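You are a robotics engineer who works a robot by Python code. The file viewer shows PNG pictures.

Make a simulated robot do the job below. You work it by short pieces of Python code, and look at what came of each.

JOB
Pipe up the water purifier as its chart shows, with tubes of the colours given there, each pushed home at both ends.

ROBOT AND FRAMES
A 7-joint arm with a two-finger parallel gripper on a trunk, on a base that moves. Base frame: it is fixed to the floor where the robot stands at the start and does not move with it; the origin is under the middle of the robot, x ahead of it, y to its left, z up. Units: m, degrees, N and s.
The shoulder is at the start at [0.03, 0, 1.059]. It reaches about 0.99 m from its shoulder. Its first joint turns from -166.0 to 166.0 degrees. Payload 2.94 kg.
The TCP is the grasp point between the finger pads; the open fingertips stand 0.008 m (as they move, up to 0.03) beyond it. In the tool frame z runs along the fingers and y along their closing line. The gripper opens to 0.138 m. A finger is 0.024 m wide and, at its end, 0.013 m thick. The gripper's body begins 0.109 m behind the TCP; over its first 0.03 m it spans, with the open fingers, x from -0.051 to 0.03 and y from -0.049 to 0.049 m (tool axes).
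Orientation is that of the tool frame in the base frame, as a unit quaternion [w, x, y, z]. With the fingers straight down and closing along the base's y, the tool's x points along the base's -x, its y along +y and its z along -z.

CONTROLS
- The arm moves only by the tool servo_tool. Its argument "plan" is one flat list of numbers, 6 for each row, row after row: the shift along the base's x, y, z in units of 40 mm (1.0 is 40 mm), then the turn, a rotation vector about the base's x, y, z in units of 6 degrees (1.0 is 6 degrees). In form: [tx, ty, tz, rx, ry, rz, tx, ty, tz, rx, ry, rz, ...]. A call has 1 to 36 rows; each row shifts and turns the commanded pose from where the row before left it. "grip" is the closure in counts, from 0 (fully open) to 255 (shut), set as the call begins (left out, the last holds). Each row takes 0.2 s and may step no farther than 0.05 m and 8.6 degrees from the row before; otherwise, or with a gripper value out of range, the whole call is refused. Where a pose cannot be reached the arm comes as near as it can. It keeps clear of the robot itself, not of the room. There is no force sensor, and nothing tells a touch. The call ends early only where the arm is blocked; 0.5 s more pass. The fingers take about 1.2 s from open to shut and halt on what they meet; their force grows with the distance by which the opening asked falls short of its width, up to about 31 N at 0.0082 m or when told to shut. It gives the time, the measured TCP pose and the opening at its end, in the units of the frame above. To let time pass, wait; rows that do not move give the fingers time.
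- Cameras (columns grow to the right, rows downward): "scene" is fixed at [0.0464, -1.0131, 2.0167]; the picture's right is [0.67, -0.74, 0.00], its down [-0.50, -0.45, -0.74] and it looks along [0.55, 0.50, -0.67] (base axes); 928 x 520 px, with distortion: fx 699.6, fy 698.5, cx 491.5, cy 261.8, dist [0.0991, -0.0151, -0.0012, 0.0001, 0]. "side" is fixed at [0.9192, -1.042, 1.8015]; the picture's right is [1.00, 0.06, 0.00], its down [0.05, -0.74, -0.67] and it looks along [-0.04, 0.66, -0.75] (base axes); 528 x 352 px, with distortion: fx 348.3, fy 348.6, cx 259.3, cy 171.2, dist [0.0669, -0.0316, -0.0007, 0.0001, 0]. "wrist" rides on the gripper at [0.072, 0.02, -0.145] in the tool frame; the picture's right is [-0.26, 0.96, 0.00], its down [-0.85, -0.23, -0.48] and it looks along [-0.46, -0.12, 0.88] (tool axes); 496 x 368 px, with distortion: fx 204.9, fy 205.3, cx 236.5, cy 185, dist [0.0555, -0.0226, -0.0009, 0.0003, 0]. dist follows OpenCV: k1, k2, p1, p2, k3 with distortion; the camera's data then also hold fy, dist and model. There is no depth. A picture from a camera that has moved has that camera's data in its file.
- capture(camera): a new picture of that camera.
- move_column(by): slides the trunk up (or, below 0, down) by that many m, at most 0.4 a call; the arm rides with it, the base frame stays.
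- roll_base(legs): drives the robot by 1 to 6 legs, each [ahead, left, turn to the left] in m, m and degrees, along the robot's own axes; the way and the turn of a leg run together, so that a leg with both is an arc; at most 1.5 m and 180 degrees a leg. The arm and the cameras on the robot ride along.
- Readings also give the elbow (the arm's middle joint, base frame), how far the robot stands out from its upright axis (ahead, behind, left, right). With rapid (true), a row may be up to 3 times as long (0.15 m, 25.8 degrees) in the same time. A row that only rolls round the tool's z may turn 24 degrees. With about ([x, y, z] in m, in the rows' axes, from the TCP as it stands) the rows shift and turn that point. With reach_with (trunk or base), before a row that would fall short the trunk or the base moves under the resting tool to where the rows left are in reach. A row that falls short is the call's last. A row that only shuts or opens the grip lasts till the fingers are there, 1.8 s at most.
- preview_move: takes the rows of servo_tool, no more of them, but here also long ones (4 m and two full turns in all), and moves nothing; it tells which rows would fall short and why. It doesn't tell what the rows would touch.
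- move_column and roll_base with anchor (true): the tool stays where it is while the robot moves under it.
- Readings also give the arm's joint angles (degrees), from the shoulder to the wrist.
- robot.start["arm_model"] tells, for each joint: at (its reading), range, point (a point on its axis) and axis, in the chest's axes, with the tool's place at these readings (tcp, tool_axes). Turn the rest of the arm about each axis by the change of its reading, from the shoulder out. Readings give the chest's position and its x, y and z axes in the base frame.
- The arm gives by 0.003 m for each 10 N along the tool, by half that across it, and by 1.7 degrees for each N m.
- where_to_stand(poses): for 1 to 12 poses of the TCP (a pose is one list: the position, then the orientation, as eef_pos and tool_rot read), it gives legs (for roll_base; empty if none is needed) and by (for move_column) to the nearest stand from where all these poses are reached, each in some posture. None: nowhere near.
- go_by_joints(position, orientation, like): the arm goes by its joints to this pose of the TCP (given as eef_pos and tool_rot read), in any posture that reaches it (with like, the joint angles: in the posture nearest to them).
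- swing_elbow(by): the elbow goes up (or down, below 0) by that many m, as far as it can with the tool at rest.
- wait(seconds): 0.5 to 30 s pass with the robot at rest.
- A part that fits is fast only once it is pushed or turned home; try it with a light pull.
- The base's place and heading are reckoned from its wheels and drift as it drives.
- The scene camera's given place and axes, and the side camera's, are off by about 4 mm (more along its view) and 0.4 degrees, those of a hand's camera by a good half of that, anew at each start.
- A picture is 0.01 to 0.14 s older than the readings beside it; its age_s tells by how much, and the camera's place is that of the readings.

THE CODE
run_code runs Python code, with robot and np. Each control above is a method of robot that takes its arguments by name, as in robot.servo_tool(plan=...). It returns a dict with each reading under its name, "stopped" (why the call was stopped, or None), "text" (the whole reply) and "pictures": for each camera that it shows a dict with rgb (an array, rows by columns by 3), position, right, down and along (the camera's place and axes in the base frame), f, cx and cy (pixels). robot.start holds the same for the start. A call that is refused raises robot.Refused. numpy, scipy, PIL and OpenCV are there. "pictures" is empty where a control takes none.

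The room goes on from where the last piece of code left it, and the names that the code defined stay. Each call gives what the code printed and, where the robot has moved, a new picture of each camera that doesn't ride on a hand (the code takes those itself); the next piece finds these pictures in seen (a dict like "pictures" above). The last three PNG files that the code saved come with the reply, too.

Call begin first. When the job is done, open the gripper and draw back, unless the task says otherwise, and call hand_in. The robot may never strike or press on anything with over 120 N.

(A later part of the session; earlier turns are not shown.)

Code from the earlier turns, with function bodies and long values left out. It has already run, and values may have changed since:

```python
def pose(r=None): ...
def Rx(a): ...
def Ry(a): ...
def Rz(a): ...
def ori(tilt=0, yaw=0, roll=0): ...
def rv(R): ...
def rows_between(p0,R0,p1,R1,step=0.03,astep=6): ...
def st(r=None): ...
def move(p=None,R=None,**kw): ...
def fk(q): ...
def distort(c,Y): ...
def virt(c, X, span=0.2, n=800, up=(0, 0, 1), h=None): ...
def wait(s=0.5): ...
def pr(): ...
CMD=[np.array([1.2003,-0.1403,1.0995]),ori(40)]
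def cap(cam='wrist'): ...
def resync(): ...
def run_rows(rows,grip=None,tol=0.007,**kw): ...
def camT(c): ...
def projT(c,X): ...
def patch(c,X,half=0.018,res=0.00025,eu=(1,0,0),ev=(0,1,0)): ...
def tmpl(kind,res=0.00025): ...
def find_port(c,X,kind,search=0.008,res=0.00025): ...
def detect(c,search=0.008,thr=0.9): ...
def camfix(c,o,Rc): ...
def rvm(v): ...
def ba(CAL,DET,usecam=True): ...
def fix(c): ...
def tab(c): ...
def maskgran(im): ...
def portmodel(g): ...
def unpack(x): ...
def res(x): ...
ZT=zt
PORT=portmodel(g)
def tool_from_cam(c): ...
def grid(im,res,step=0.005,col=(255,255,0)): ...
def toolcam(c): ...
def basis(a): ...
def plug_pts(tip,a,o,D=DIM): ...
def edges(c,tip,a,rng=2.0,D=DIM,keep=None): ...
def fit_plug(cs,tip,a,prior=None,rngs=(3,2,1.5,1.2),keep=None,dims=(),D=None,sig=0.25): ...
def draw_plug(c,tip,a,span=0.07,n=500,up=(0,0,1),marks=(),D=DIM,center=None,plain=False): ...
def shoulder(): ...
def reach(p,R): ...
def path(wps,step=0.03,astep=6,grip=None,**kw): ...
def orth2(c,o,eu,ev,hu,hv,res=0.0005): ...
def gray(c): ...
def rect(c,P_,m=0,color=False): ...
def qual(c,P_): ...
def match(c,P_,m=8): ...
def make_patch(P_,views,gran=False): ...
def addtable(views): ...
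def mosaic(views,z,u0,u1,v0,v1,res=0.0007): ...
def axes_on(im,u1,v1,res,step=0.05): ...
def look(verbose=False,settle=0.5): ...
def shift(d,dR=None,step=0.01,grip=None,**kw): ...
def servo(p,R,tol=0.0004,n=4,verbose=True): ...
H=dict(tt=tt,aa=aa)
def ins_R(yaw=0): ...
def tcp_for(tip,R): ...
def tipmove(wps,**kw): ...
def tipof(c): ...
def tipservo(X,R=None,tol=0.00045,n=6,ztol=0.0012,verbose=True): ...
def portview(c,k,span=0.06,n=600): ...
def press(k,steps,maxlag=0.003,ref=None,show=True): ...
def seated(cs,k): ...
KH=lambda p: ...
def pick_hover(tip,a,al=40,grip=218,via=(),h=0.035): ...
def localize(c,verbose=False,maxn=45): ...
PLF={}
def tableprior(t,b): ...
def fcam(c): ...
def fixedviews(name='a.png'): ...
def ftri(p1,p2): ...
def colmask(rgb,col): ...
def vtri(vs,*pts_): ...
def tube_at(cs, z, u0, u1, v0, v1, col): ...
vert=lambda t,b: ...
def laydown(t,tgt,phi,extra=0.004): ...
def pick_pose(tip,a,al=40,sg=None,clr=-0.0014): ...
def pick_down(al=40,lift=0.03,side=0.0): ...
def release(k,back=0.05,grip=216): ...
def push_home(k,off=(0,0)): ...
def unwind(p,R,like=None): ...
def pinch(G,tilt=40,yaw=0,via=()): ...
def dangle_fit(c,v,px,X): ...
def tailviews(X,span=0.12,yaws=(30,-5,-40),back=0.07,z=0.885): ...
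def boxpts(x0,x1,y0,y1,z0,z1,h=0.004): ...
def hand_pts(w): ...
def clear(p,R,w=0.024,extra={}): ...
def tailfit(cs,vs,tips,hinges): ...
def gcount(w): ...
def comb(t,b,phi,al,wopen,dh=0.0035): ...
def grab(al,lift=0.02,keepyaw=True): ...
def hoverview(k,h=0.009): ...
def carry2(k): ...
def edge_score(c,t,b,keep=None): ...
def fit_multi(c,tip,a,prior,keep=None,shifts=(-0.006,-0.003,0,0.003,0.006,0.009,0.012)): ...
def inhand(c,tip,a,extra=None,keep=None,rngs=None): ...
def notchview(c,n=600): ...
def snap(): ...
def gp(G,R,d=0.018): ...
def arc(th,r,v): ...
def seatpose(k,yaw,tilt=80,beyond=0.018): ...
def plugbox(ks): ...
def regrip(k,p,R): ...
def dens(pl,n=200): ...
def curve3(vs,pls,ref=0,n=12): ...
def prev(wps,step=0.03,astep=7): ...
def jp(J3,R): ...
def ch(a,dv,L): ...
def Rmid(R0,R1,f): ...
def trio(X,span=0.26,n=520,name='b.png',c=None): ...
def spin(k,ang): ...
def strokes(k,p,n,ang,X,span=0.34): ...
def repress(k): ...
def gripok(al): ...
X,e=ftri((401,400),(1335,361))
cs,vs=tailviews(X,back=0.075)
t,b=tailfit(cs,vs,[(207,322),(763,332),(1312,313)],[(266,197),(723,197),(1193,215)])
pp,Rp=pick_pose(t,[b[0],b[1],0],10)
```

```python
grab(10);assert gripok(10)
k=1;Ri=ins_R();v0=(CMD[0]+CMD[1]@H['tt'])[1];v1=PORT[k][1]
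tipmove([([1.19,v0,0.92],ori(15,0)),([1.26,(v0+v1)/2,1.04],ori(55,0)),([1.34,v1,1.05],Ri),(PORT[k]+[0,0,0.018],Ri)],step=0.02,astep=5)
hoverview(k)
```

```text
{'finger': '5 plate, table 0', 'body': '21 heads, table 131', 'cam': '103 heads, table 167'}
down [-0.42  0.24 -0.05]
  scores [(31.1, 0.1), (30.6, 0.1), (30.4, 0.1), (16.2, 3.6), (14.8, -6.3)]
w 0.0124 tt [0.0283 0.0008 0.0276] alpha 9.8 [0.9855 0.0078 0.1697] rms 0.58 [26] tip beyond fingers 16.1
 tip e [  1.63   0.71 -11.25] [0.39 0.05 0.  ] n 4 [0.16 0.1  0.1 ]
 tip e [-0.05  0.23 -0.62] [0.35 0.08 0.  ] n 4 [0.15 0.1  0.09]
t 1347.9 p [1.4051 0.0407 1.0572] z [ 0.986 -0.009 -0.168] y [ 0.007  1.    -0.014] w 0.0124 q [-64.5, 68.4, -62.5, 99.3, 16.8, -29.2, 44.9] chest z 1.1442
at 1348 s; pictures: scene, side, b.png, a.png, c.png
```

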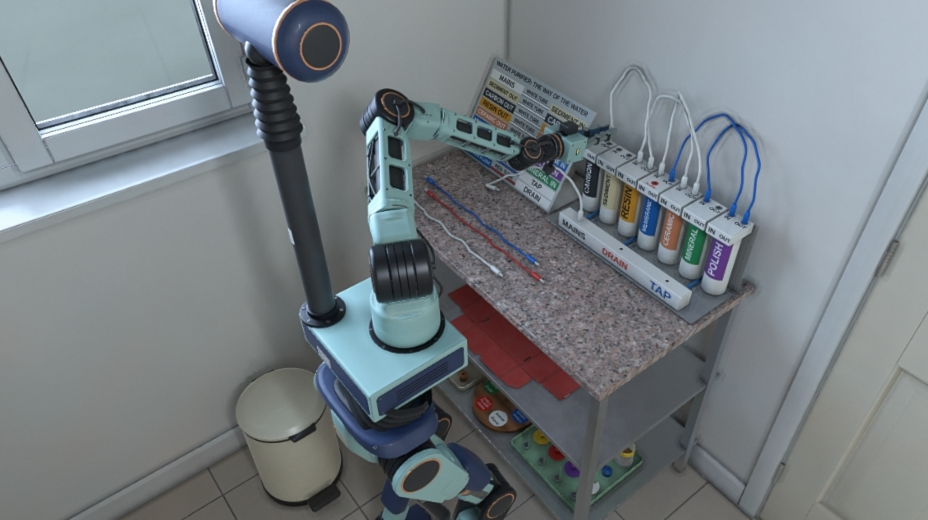

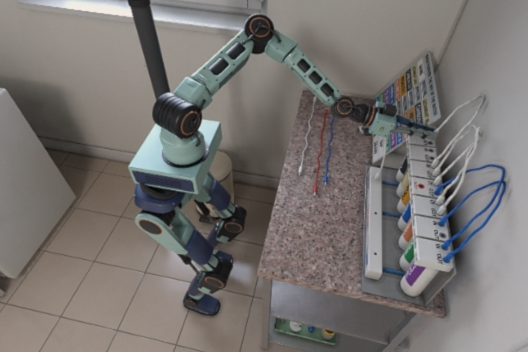

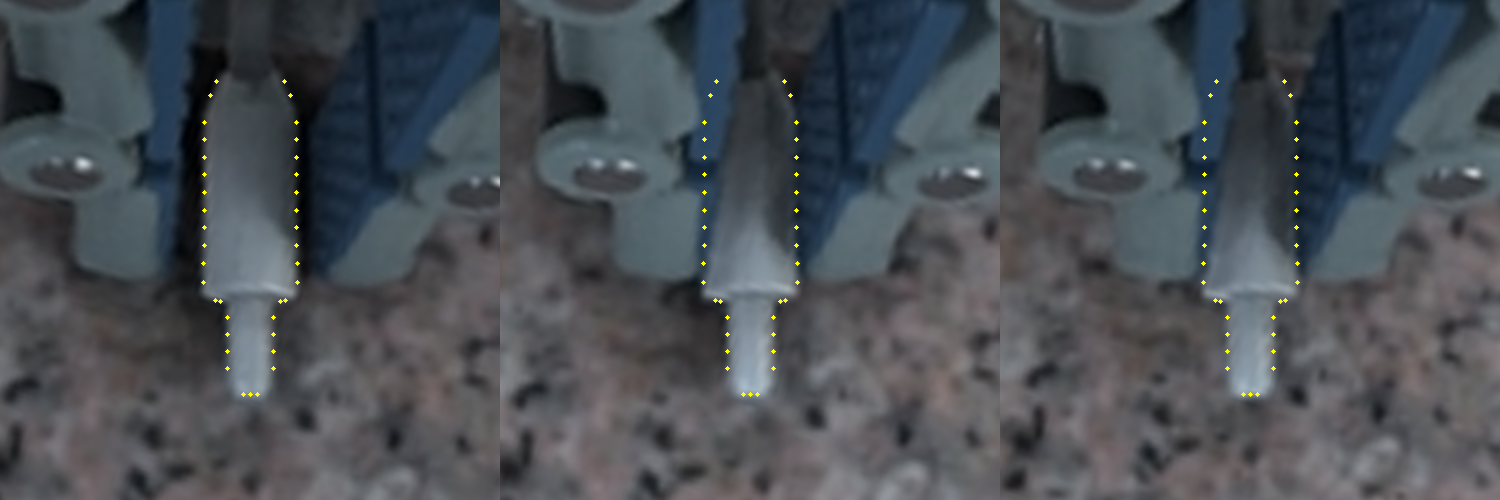

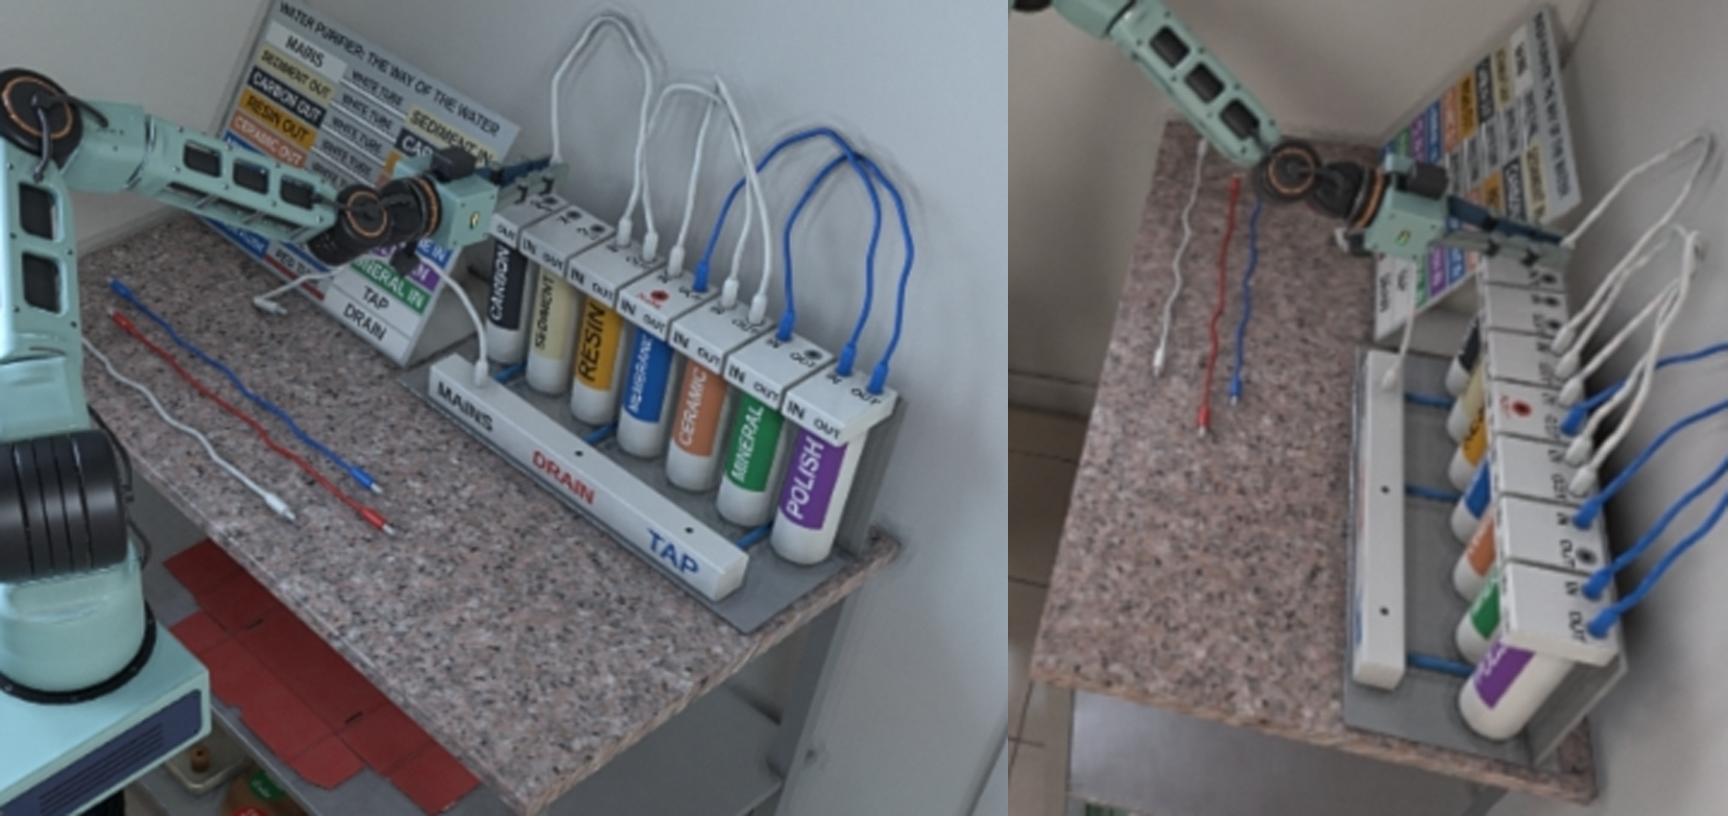

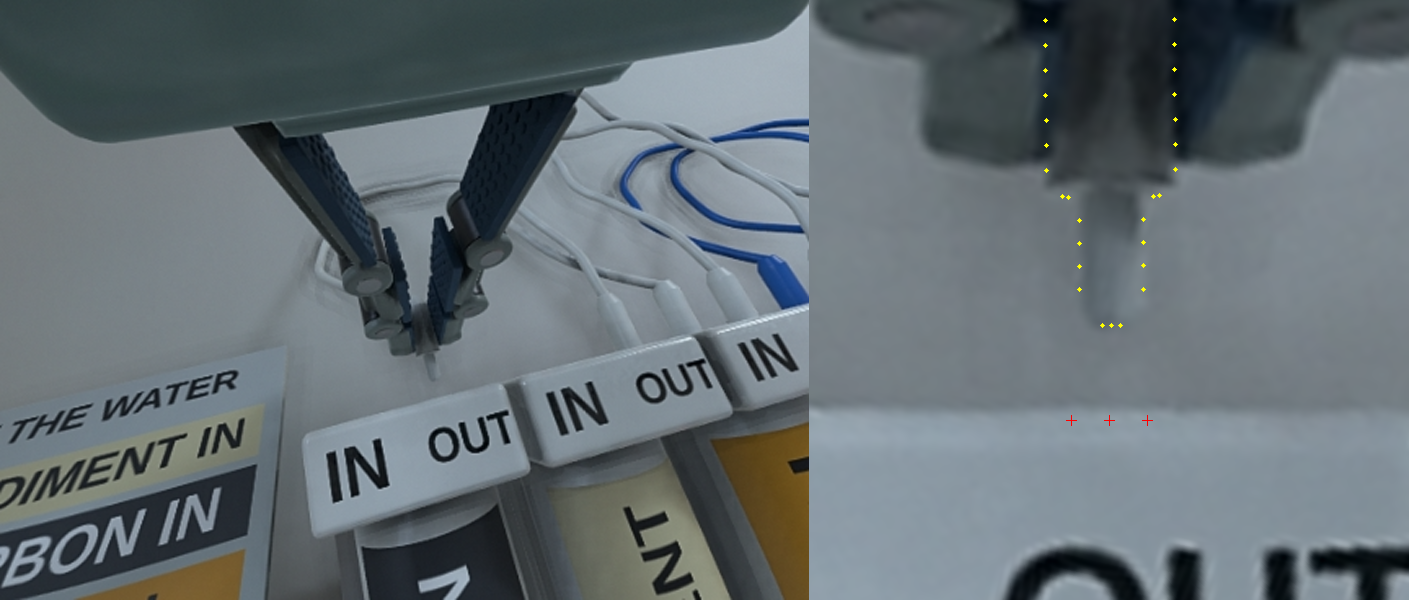

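```python
ok=push_home(1,(-0.0004,0.0002));print(ok)
if ok:
    run_rows([[0]*6]*2,grip=216);shift([-0.025,0,0.003],step=0.008);trio([1.40,0.03,1.09])
st()
```

```text
start [-0.51  0.6   2.11] n 4 [0.17 0.11 0.1 ]
 depth/lag: -0.4/0.3(-0.7,0.8;4) 1.6/0.3(-0.5,0.7;5) 3.1/0.8(-0.7,0.1;4) 4.1/1.7(-0.8,0.2;5) 6.3/1.6(-0.8,0.1;5) 7.4/2.5(-0.7,0.1;4) 7.9/4.0(-0.9,0.1;5) 8.5/5.4(-0.9,0.1;5) 9.2/6.7(-0.9,0.2;5) 9.8/8.1(-0.7,-0.0;5) 13.9/6.0(-0.6,-0.0;5) 13.8/8.1(-0.8,0.1;5) 13.8/10.1(-0.7,0.1;5) 13.9/-0.1(-0.8,0.0;5) 13.9/-1.9(-0.9,0.0;5) 13.9/5.0(-0.6,-0.1;5) 13.9/9.2(-0.7,0.0;5) 13.8/0.8(-0.7,-0.0;5)
home 13.79, under the pull 13.91, at last 13.84, w 0.0124
True
t 1370.0 p [1.3798 0.0418 1.0364] z [ 0.986 -0.007 -0.169] y [ 0.004  1.    -0.014] w 0.0215 q [-67.4, 70.1, -62.1, 104.0, 19.2, -32.7, 45.3] chest z 1.145
at 1370 s; pictures: scene, side, c.png, b.png
```

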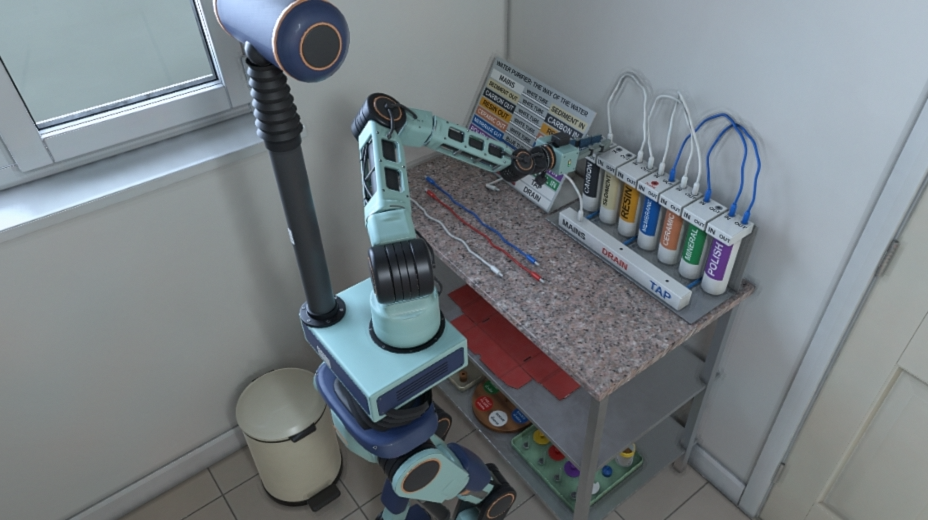

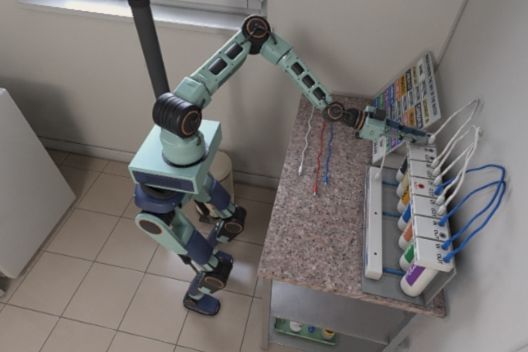

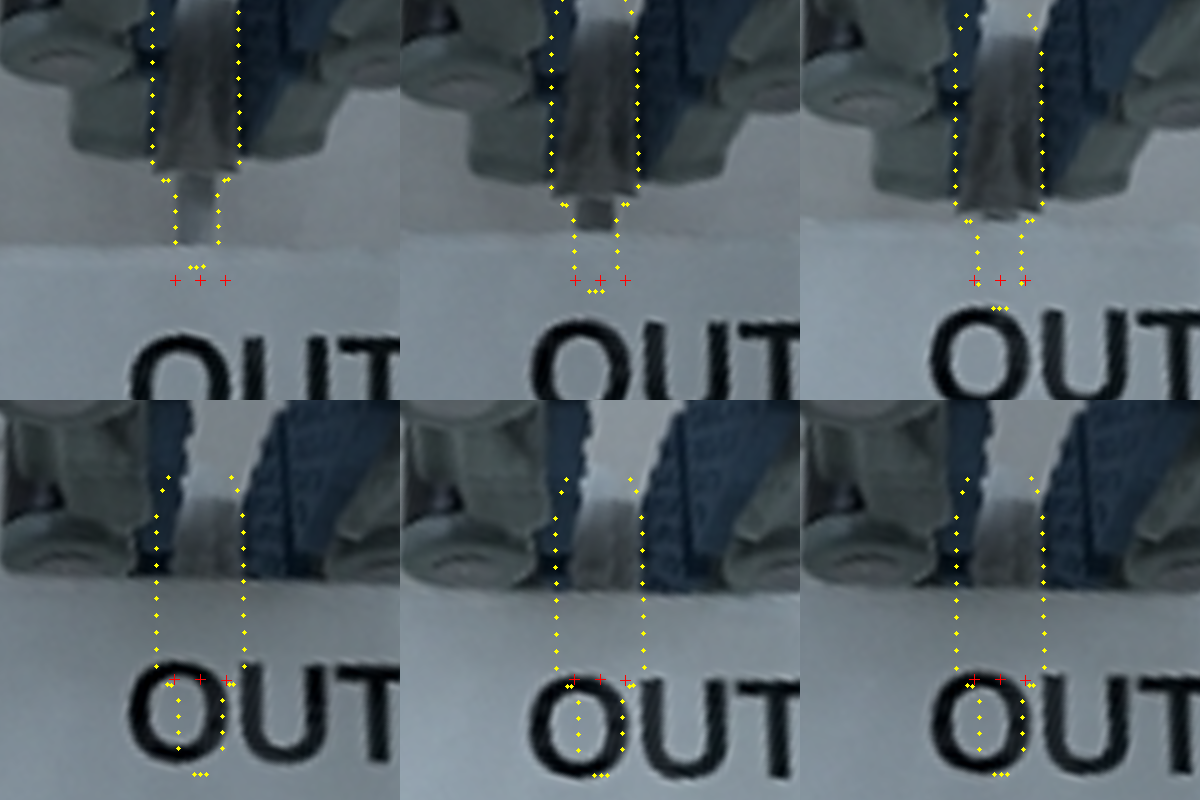

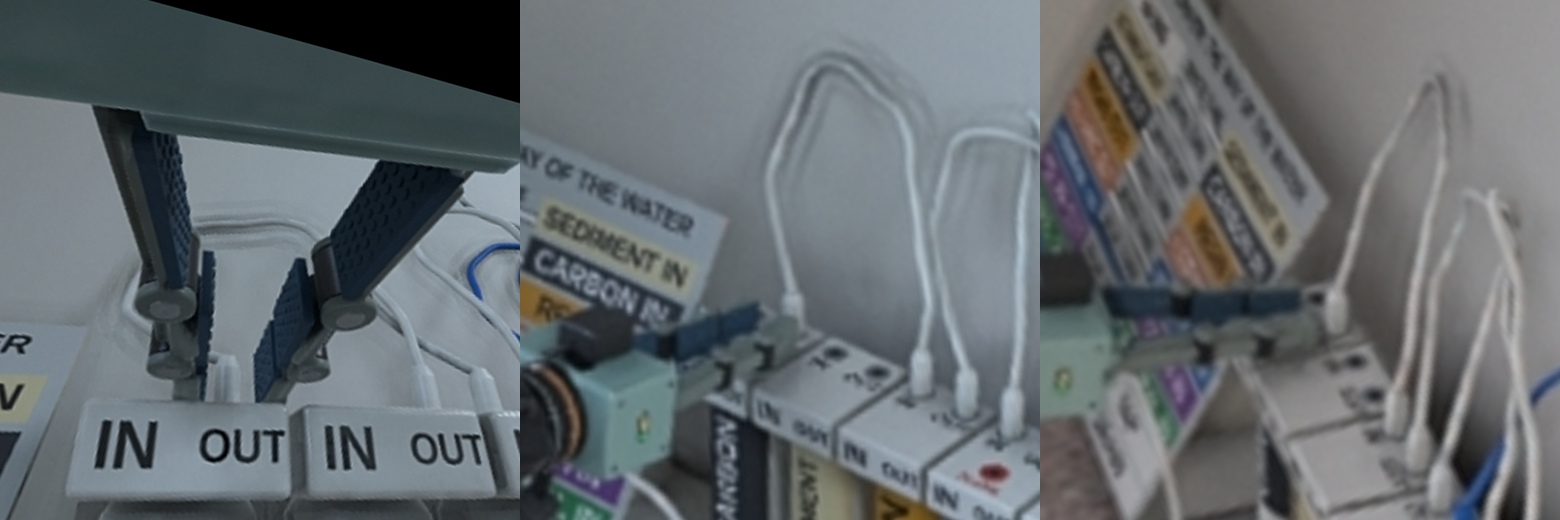

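```python
shift([-0.025,0,0.012],step=0.01)
path([([1.30,0.03,1.085],ori(66,0)),([1.20,0.02,1.11],ori(40,0))],step=0.025,astep=6)
unwind([1.10,0.0,1.10],ori(15,0))
t,b=PLF['w0R']
c=pick_hover(t,b,40,via=[([1.07,0.02,1.04],ori(-5,45)),([1.035,0.03,0.96],ori(-30,85))]);st()
```

```text
t 1375.5 p [1.0999 0.002  1.0997] z [ 0.259 -0.001 -0.966] y [-0.001  1.    -0.001] w 0.0211 q [-44.2, 6.3, -22.9, 112.5, -4.3, 47.9, 24.6] chest z 1.1445 
fix n 44 shift [ 0.32 -0.77 -0.14] [-0.02 -0.06 -0.09] rms 0.77 sd [0.22 0.17 0.16]
plug [ 1.0333 -0.0068  0.8086] [-0.0025 -1.      0.0059] rms 0.63 [39]
t 1380.5 p [1.0337 0.036  0.8649] z [-0.01  -0.641 -0.767] y [-1.     0.011  0.004] w 0.0199 q [-49.4, 50.5, -7.0, 96.7, -24.1, 64.9, -28.9] chest z 1.1448
at 1381 s; pictures: scene, side, b.png
```

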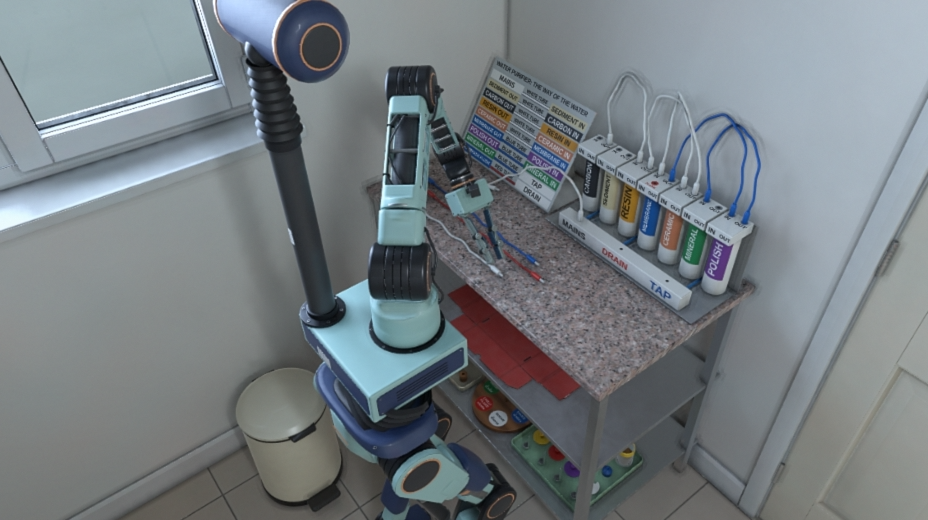

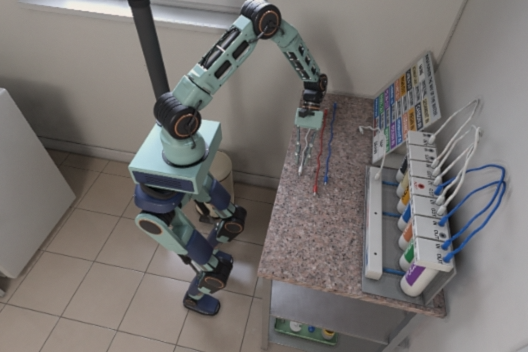

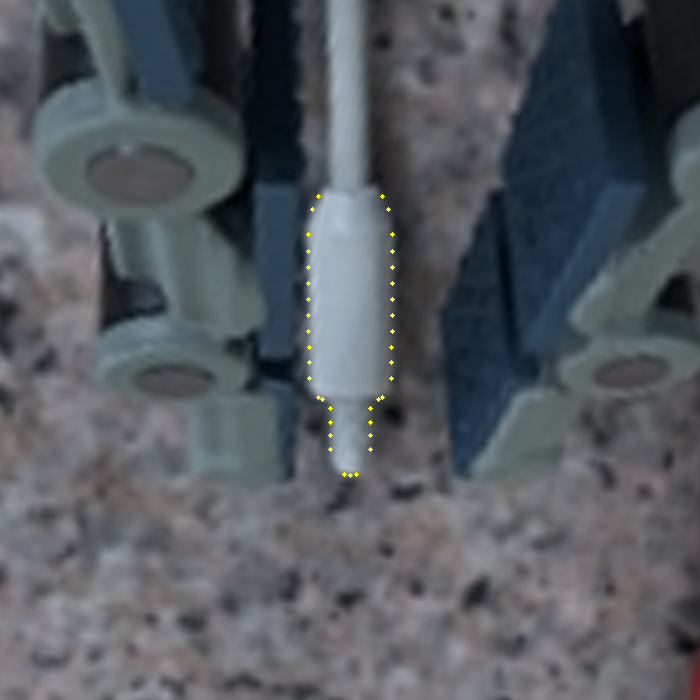

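```python
pick_down(40);assert gripok(40)
Ri=ins_R();Rl=Rx(-25)@Ri;R0=CMD[1].copy()
tipmove([([1.035,-0.005,0.90],Rmid(R0,Rl,0.15)),([1.04,0.0,1.02],Rmid(R0,Rl,0.5)),([1.055,-0.02,1.11],Rmid(R0,Rl,0.85)),([1.07,-0.04,1.155],Rl)],step=0.02,astep=5)
wait(1);fixedviews();st()
```

```text
moved [0.  0.1 0. ] rms 0.60
down [0.33 0.38 0.54]
  scores [(35.3, -0.0), (35.1, -0.0), (34.5, -0.1), (22.4, 5.5), (19.3, -3.9)]
w 0.0136 tt [0.0192 0.0006 0.045 ] alpha 39.8 [0.768  0.0041 0.6404] rms 0.73 [27] tip beyond fingers 16.7
t 1395.3 p [ 1.0476 -0.0251  1.1965] z [ 0.772 -0.273 -0.573] y [ 0.005  0.905 -0.425] w 0.0136 q [64.2, 26.0, 127.7, 134.5, -78.2, 80.7, 83.9] chest z 1.145
at 1396 s; pictures: scene, side, b.png, a.png
```

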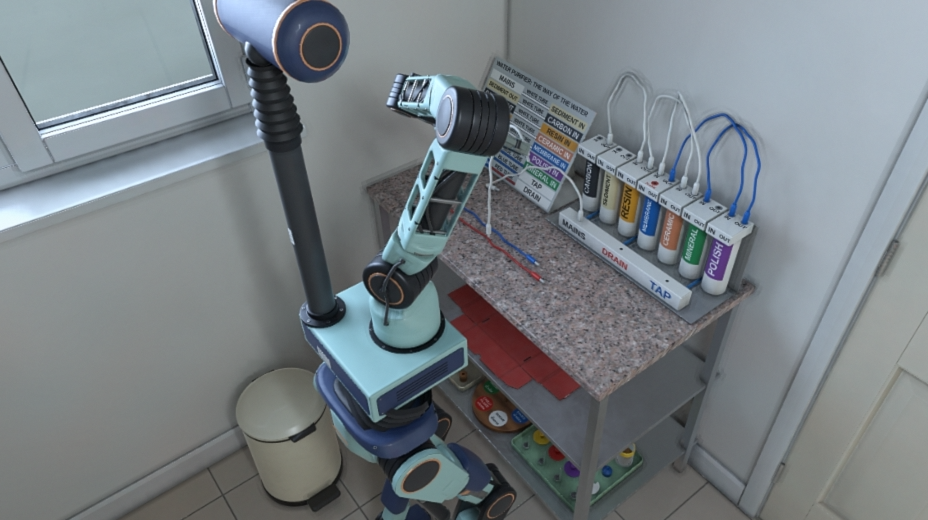

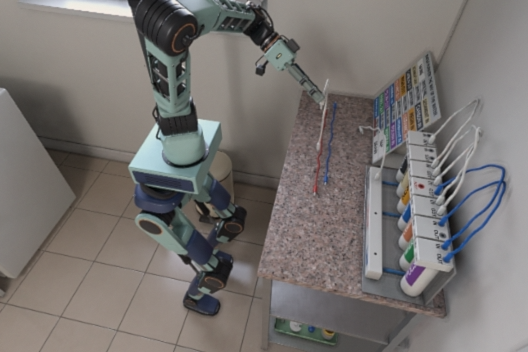

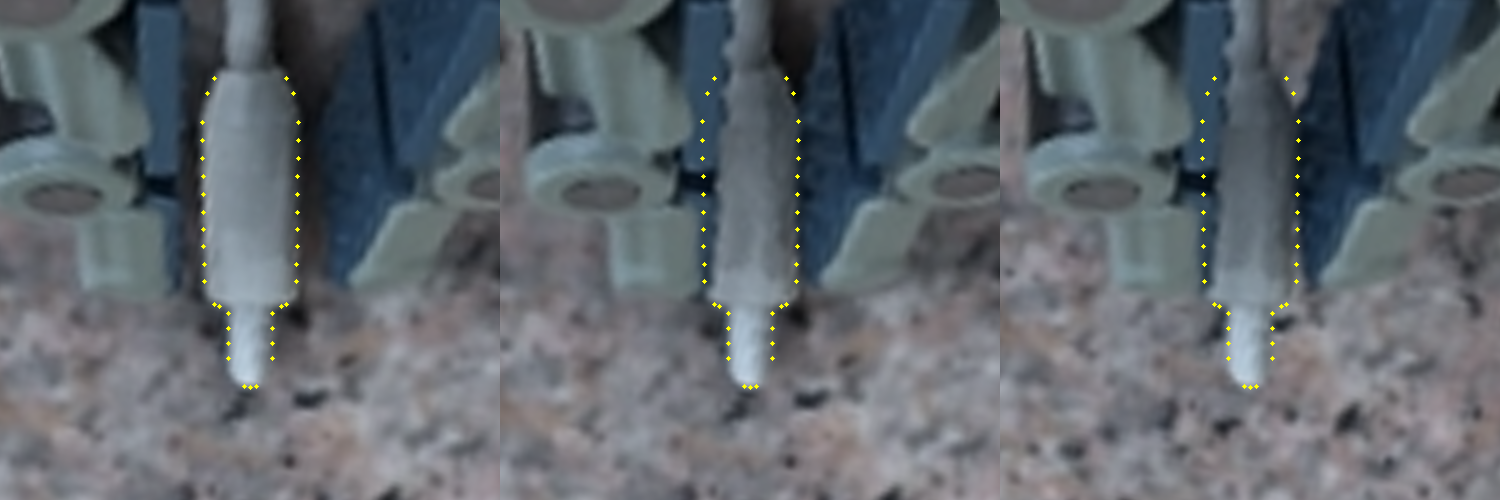

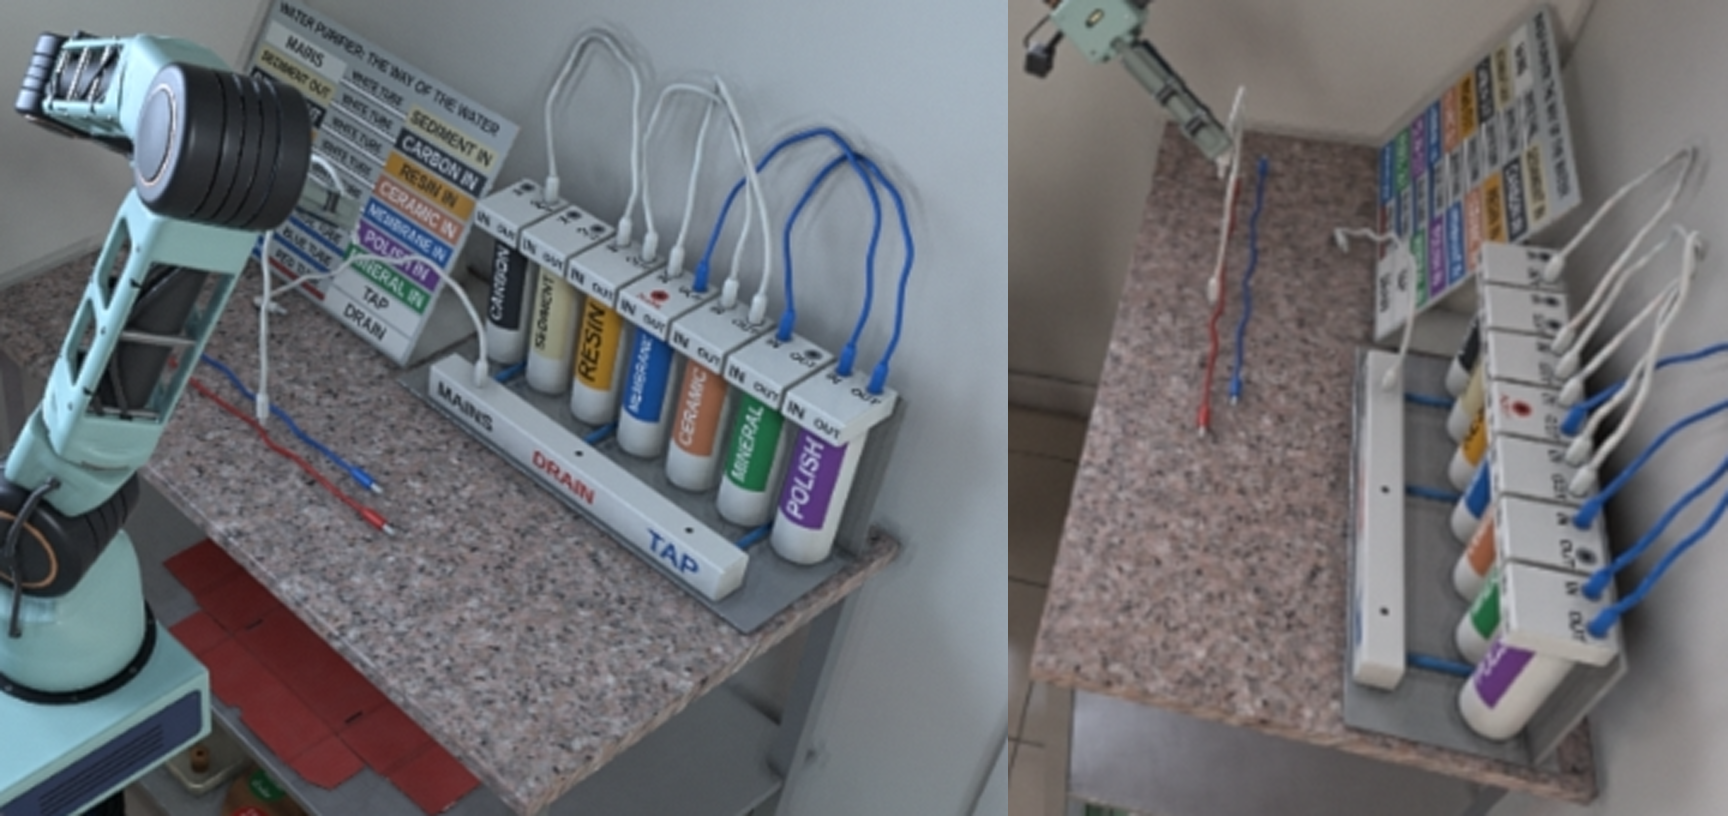

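```python
k=3;vp=PORT[k][1]
tipmove([([1.17,-0.125,1.15],Rl)],step=0.012,astep=4);wait(1);st()
tipmove([([1.172,-0.125,1.11],Rl),([1.23,-0.12,1.06],Rl),([1.29,-0.10,1.03],Rx(-15)@Ri),([1.35,-0.06,1.03],Ri)],step=0.015,astep=4);st()
tipmove([([1.385,vp,1.03],Ri),(PORT[k]+[0,0,0.013],Ri)],step=0.012);hoverview(k)
```

```text
t 1403.5 p [ 1.1493 -0.1108  1.1906] z [ 0.772 -0.273 -0.573] y [ 0.005  0.905 -0.425] w 0.0136 q [70.0, 33.9, 113.3, 130.6, -92.6, 70.8, 72.4] chest z 1.145 
t 1409.1 p [ 1.3293 -0.0643  1.0759] z [ 0.77  -0.006 -0.638] y [ 0.005  1.    -0.003] w 0.0136 q [41.8, 52.8, 77.3, 107.7, -111.2, 51.2, 85.2] chest z 1.1441 
 tip e [-0.85  2.31 -5.98] [-0.03  0.16  0.  ] n 19 [0.09 0.16 0.12]
 tip e [ 0.03  0.13 -0.48] [-0.05  0.25  0.  ] n 20 [0.09 0.12 0.12]
t 1414.5 p [ 1.4058 -0.0286  1.068 ] z [ 0.77  -0.009 -0.638] y [ 0.008  1.    -0.004] w 0.0136 q [29.2, 59.9, 72.4, 89.4, -109.5, 51.5, 76.4] chest z 1.1441
at 1415 s; pictures: scene, side, a.png, c.png
```

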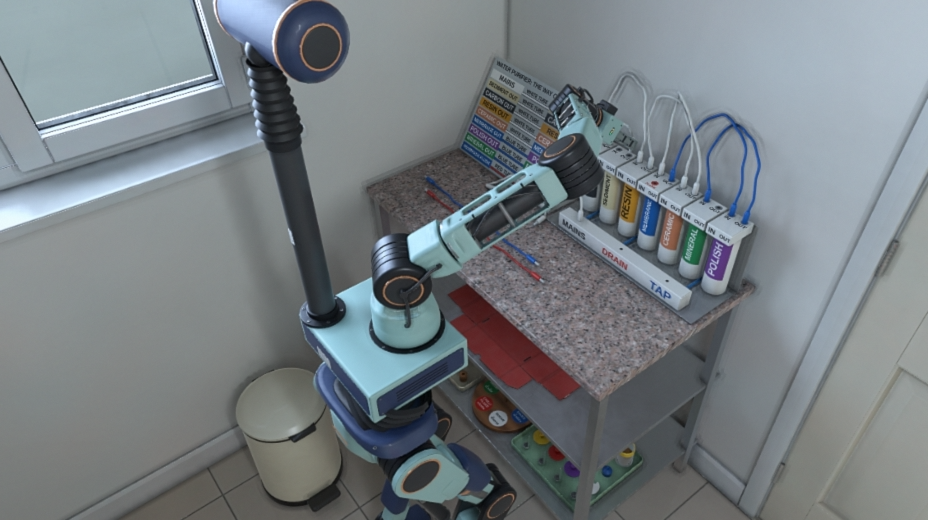

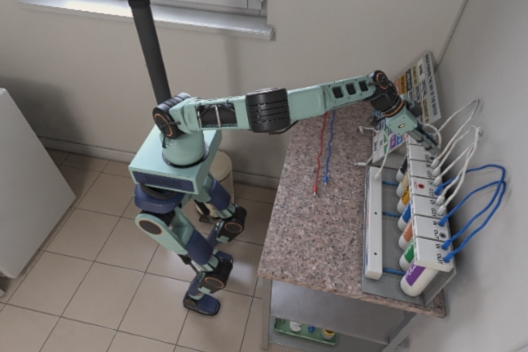

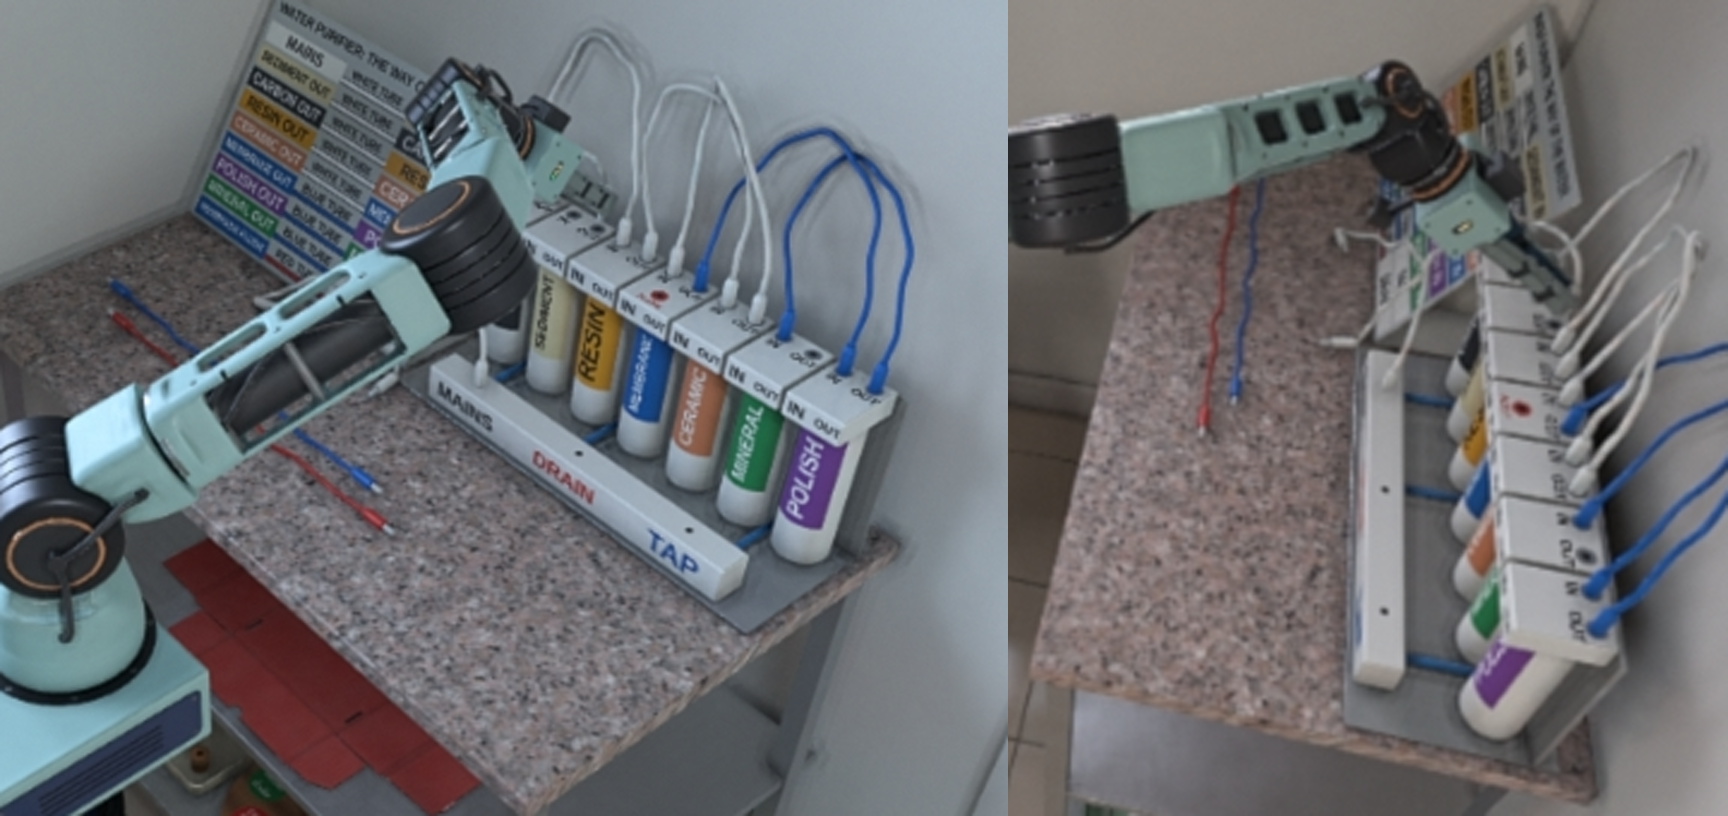

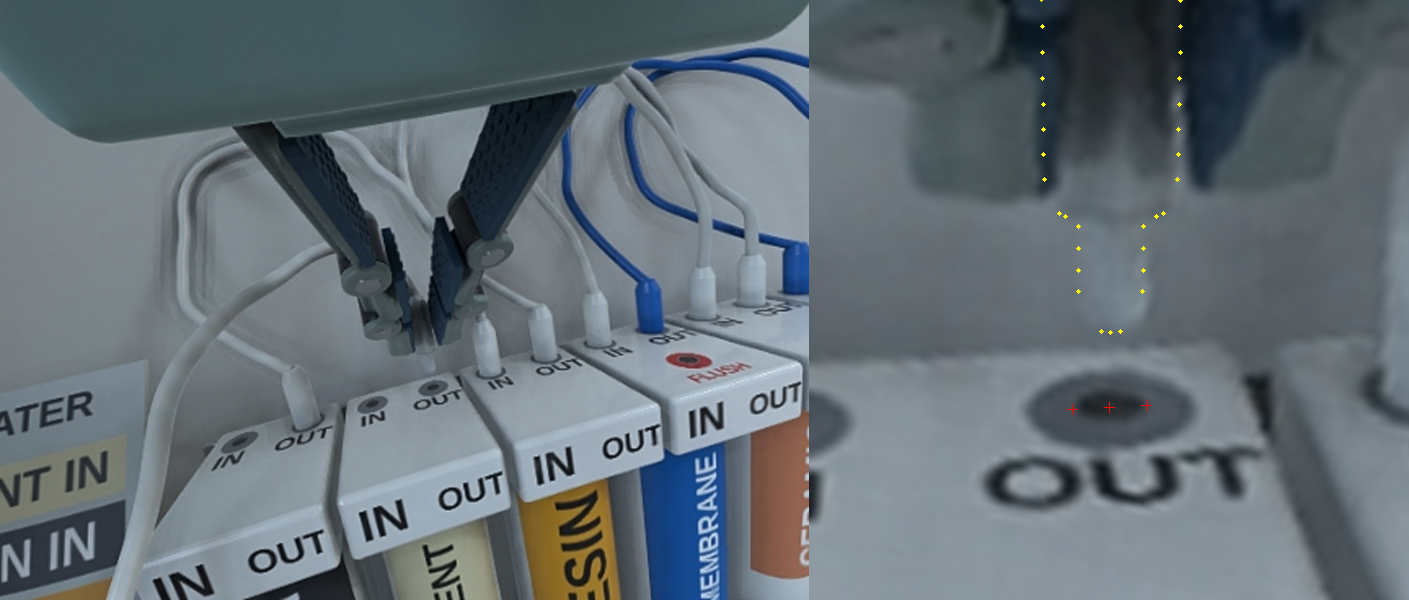

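```python
ok=push_home(3,(0,0.0004));print(ok)
if ok: release(3);fixedviews()
st()
```

```text
start [-0.31  0.32  3.09] n 18 [0.09 0.14 0.11]
 depth/lag: -0.6/-0.5(0.0,0.6;18) 0.5/0.4(0.1,0.6;16) 2.2/0.7(0.0,0.4;16) 3.4/1.5(-0.0,0.4;11) 6.0/0.9(-0.0,0.3;17) 7.1/1.8(-0.0,0.3;17) 7.8/3.1(-0.1,0.3;17) 8.4/4.5(-0.1,0.3;14) 9.0/5.9(-0.1,0.3;16) 9.7/7.2(-0.1,0.4;15) 13.6/5.3(-0.2,0.3;8) 13.7/7.2(-0.3,0.3;9) 13.6/9.3(-0.2,0.3;14) 13.6/-0.0(-0.6,0.3;15) 13.6/-1.8(-0.8,0.3;17) 13.7/4.9(-0.5,0.2;11) 13.7/9.2(-0.1,0.2;9) 13.6/0.9(-0.3,0.3;16)
home 13.62, under the pull 13.63, at last 13.62, w 0.0136
True
fix n 20 shift [ 0.22 -0.87  0.02] [ 0.05 -0.01 -0.04] rms 0.50 sd [0.12 0.16 0.15]
seat 3 [ -0.01   0.02 -13.21] [ 0.1 -0.5] 0.3
t 1444.6 p [ 1.366  -0.0283  1.0749] z [ 0.77  -0.008 -0.637] y [ 0.003  1.    -0.008] w 0.0213 q [32.8, 56.5, 74.5, 98.3, -110.6, 53.4, 81.9] chest z 1.1461
at 1445 s; pictures: scene, side, c.png, b.png, a.png
```

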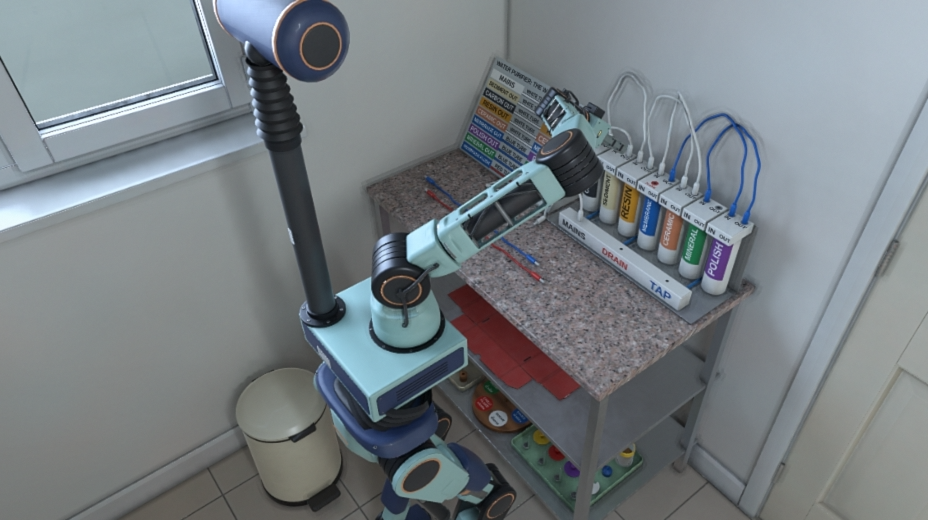

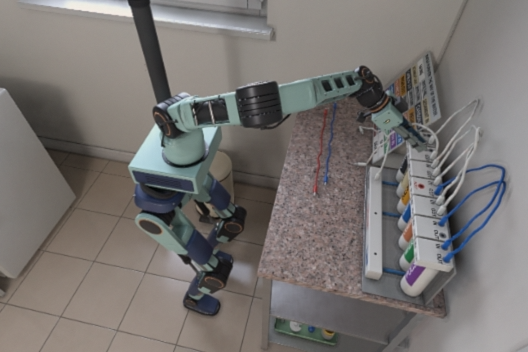

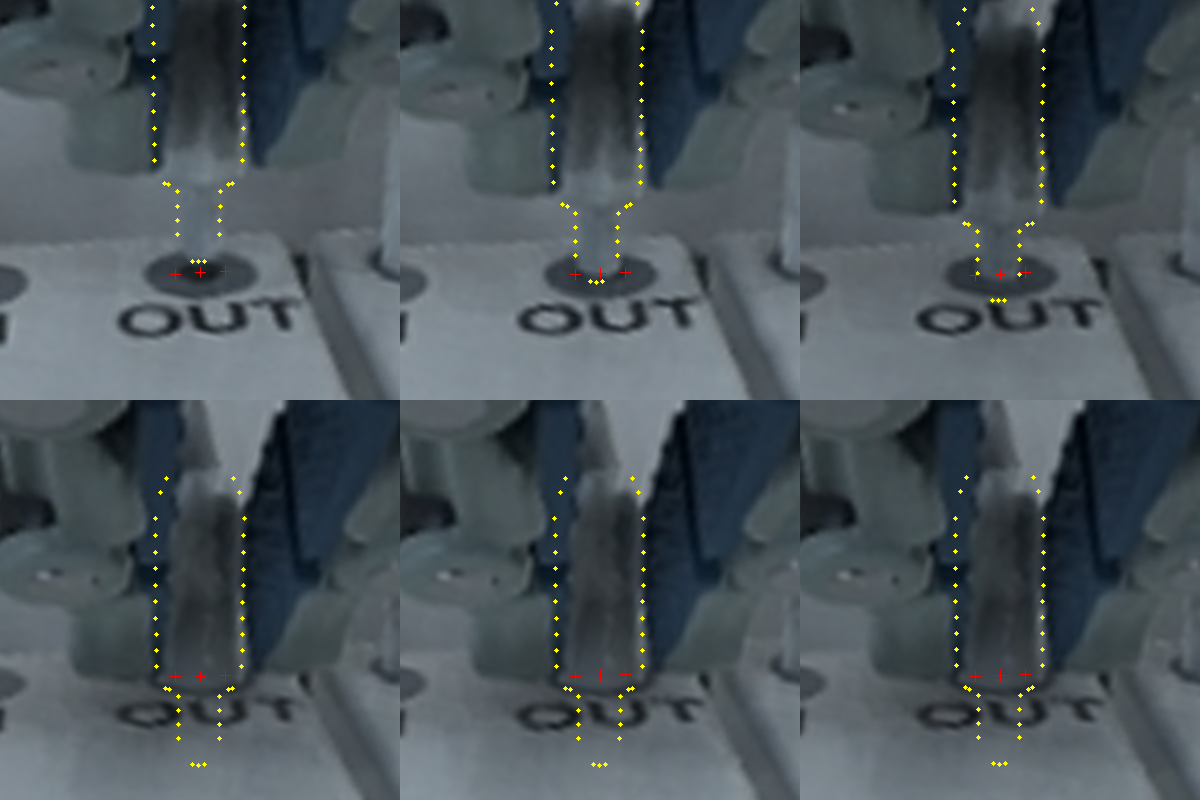

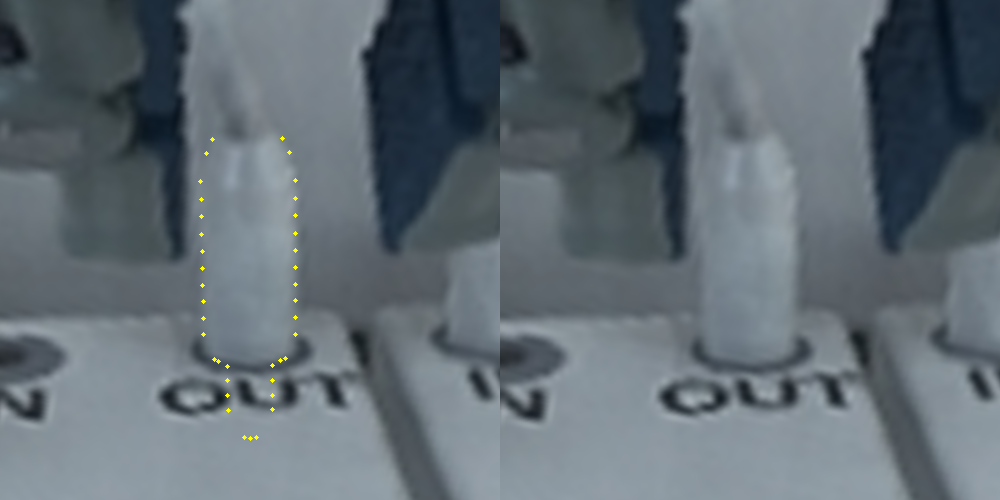

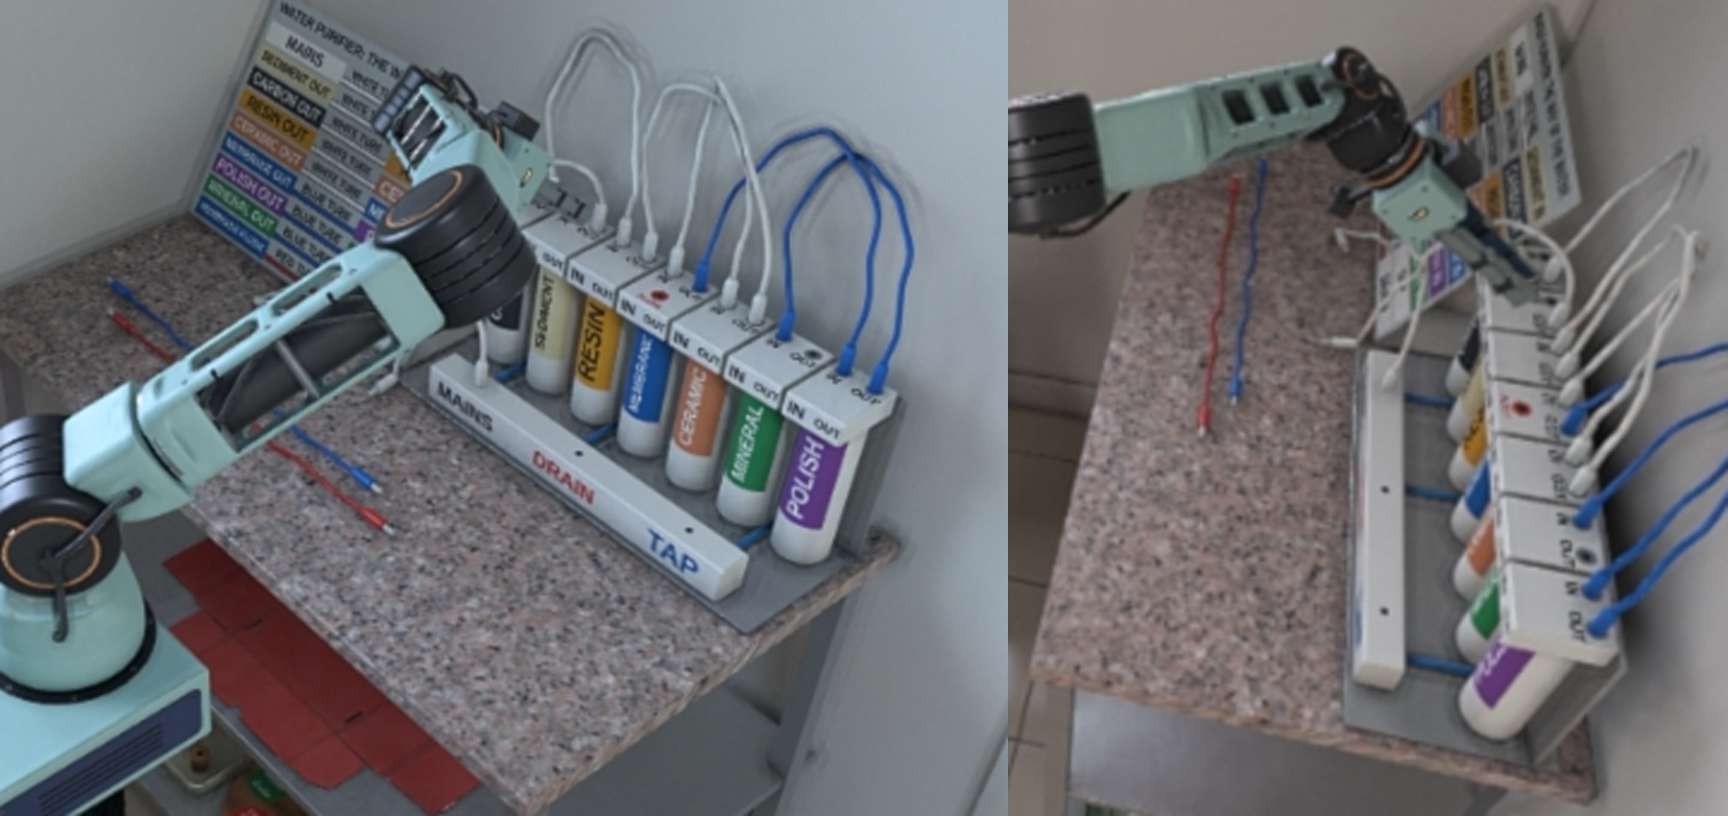

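```python
X,e=ftri((384,382),(1340,342));print(X,e)
path([([1.30,-0.045,1.125],ori(45,0)),([1.10,-0.06,1.14],ori(15,0))],step=0.025)
unwind([1.10,-0.04,1.12],ori(15,0))
X[2]=ZT+0.0066
move([1.14,X[1],0.95],ori(15,15),grip=130)
cs,vs=tailviews(X,back=0.08,yaws=(30,0,-30));st()
```

```text
[1.2534 0.1027 0.8134] [0.0003, 0.0003]
t 1451.8 p [ 1.1009 -0.0398  1.1198] z [ 0.261 -0.003 -0.965] y [-0.     1.    -0.003] w 0.0213 q [-15.6, 2.2, 1.8, 112.4, -6.2, 51.3, 21.0] chest z 1.139 
t 1459.2 p [1.1726 0.1329 0.8846] z [ 0.223 -0.127 -0.967] y [0.501 0.866 0.001] w 0.084 q [-49.6, 46.5, -20.4, 90.3, 1.8, 38.9, 65.1] chest z 1.1386
at 1459 s; pictures: scene, side, b.png
```

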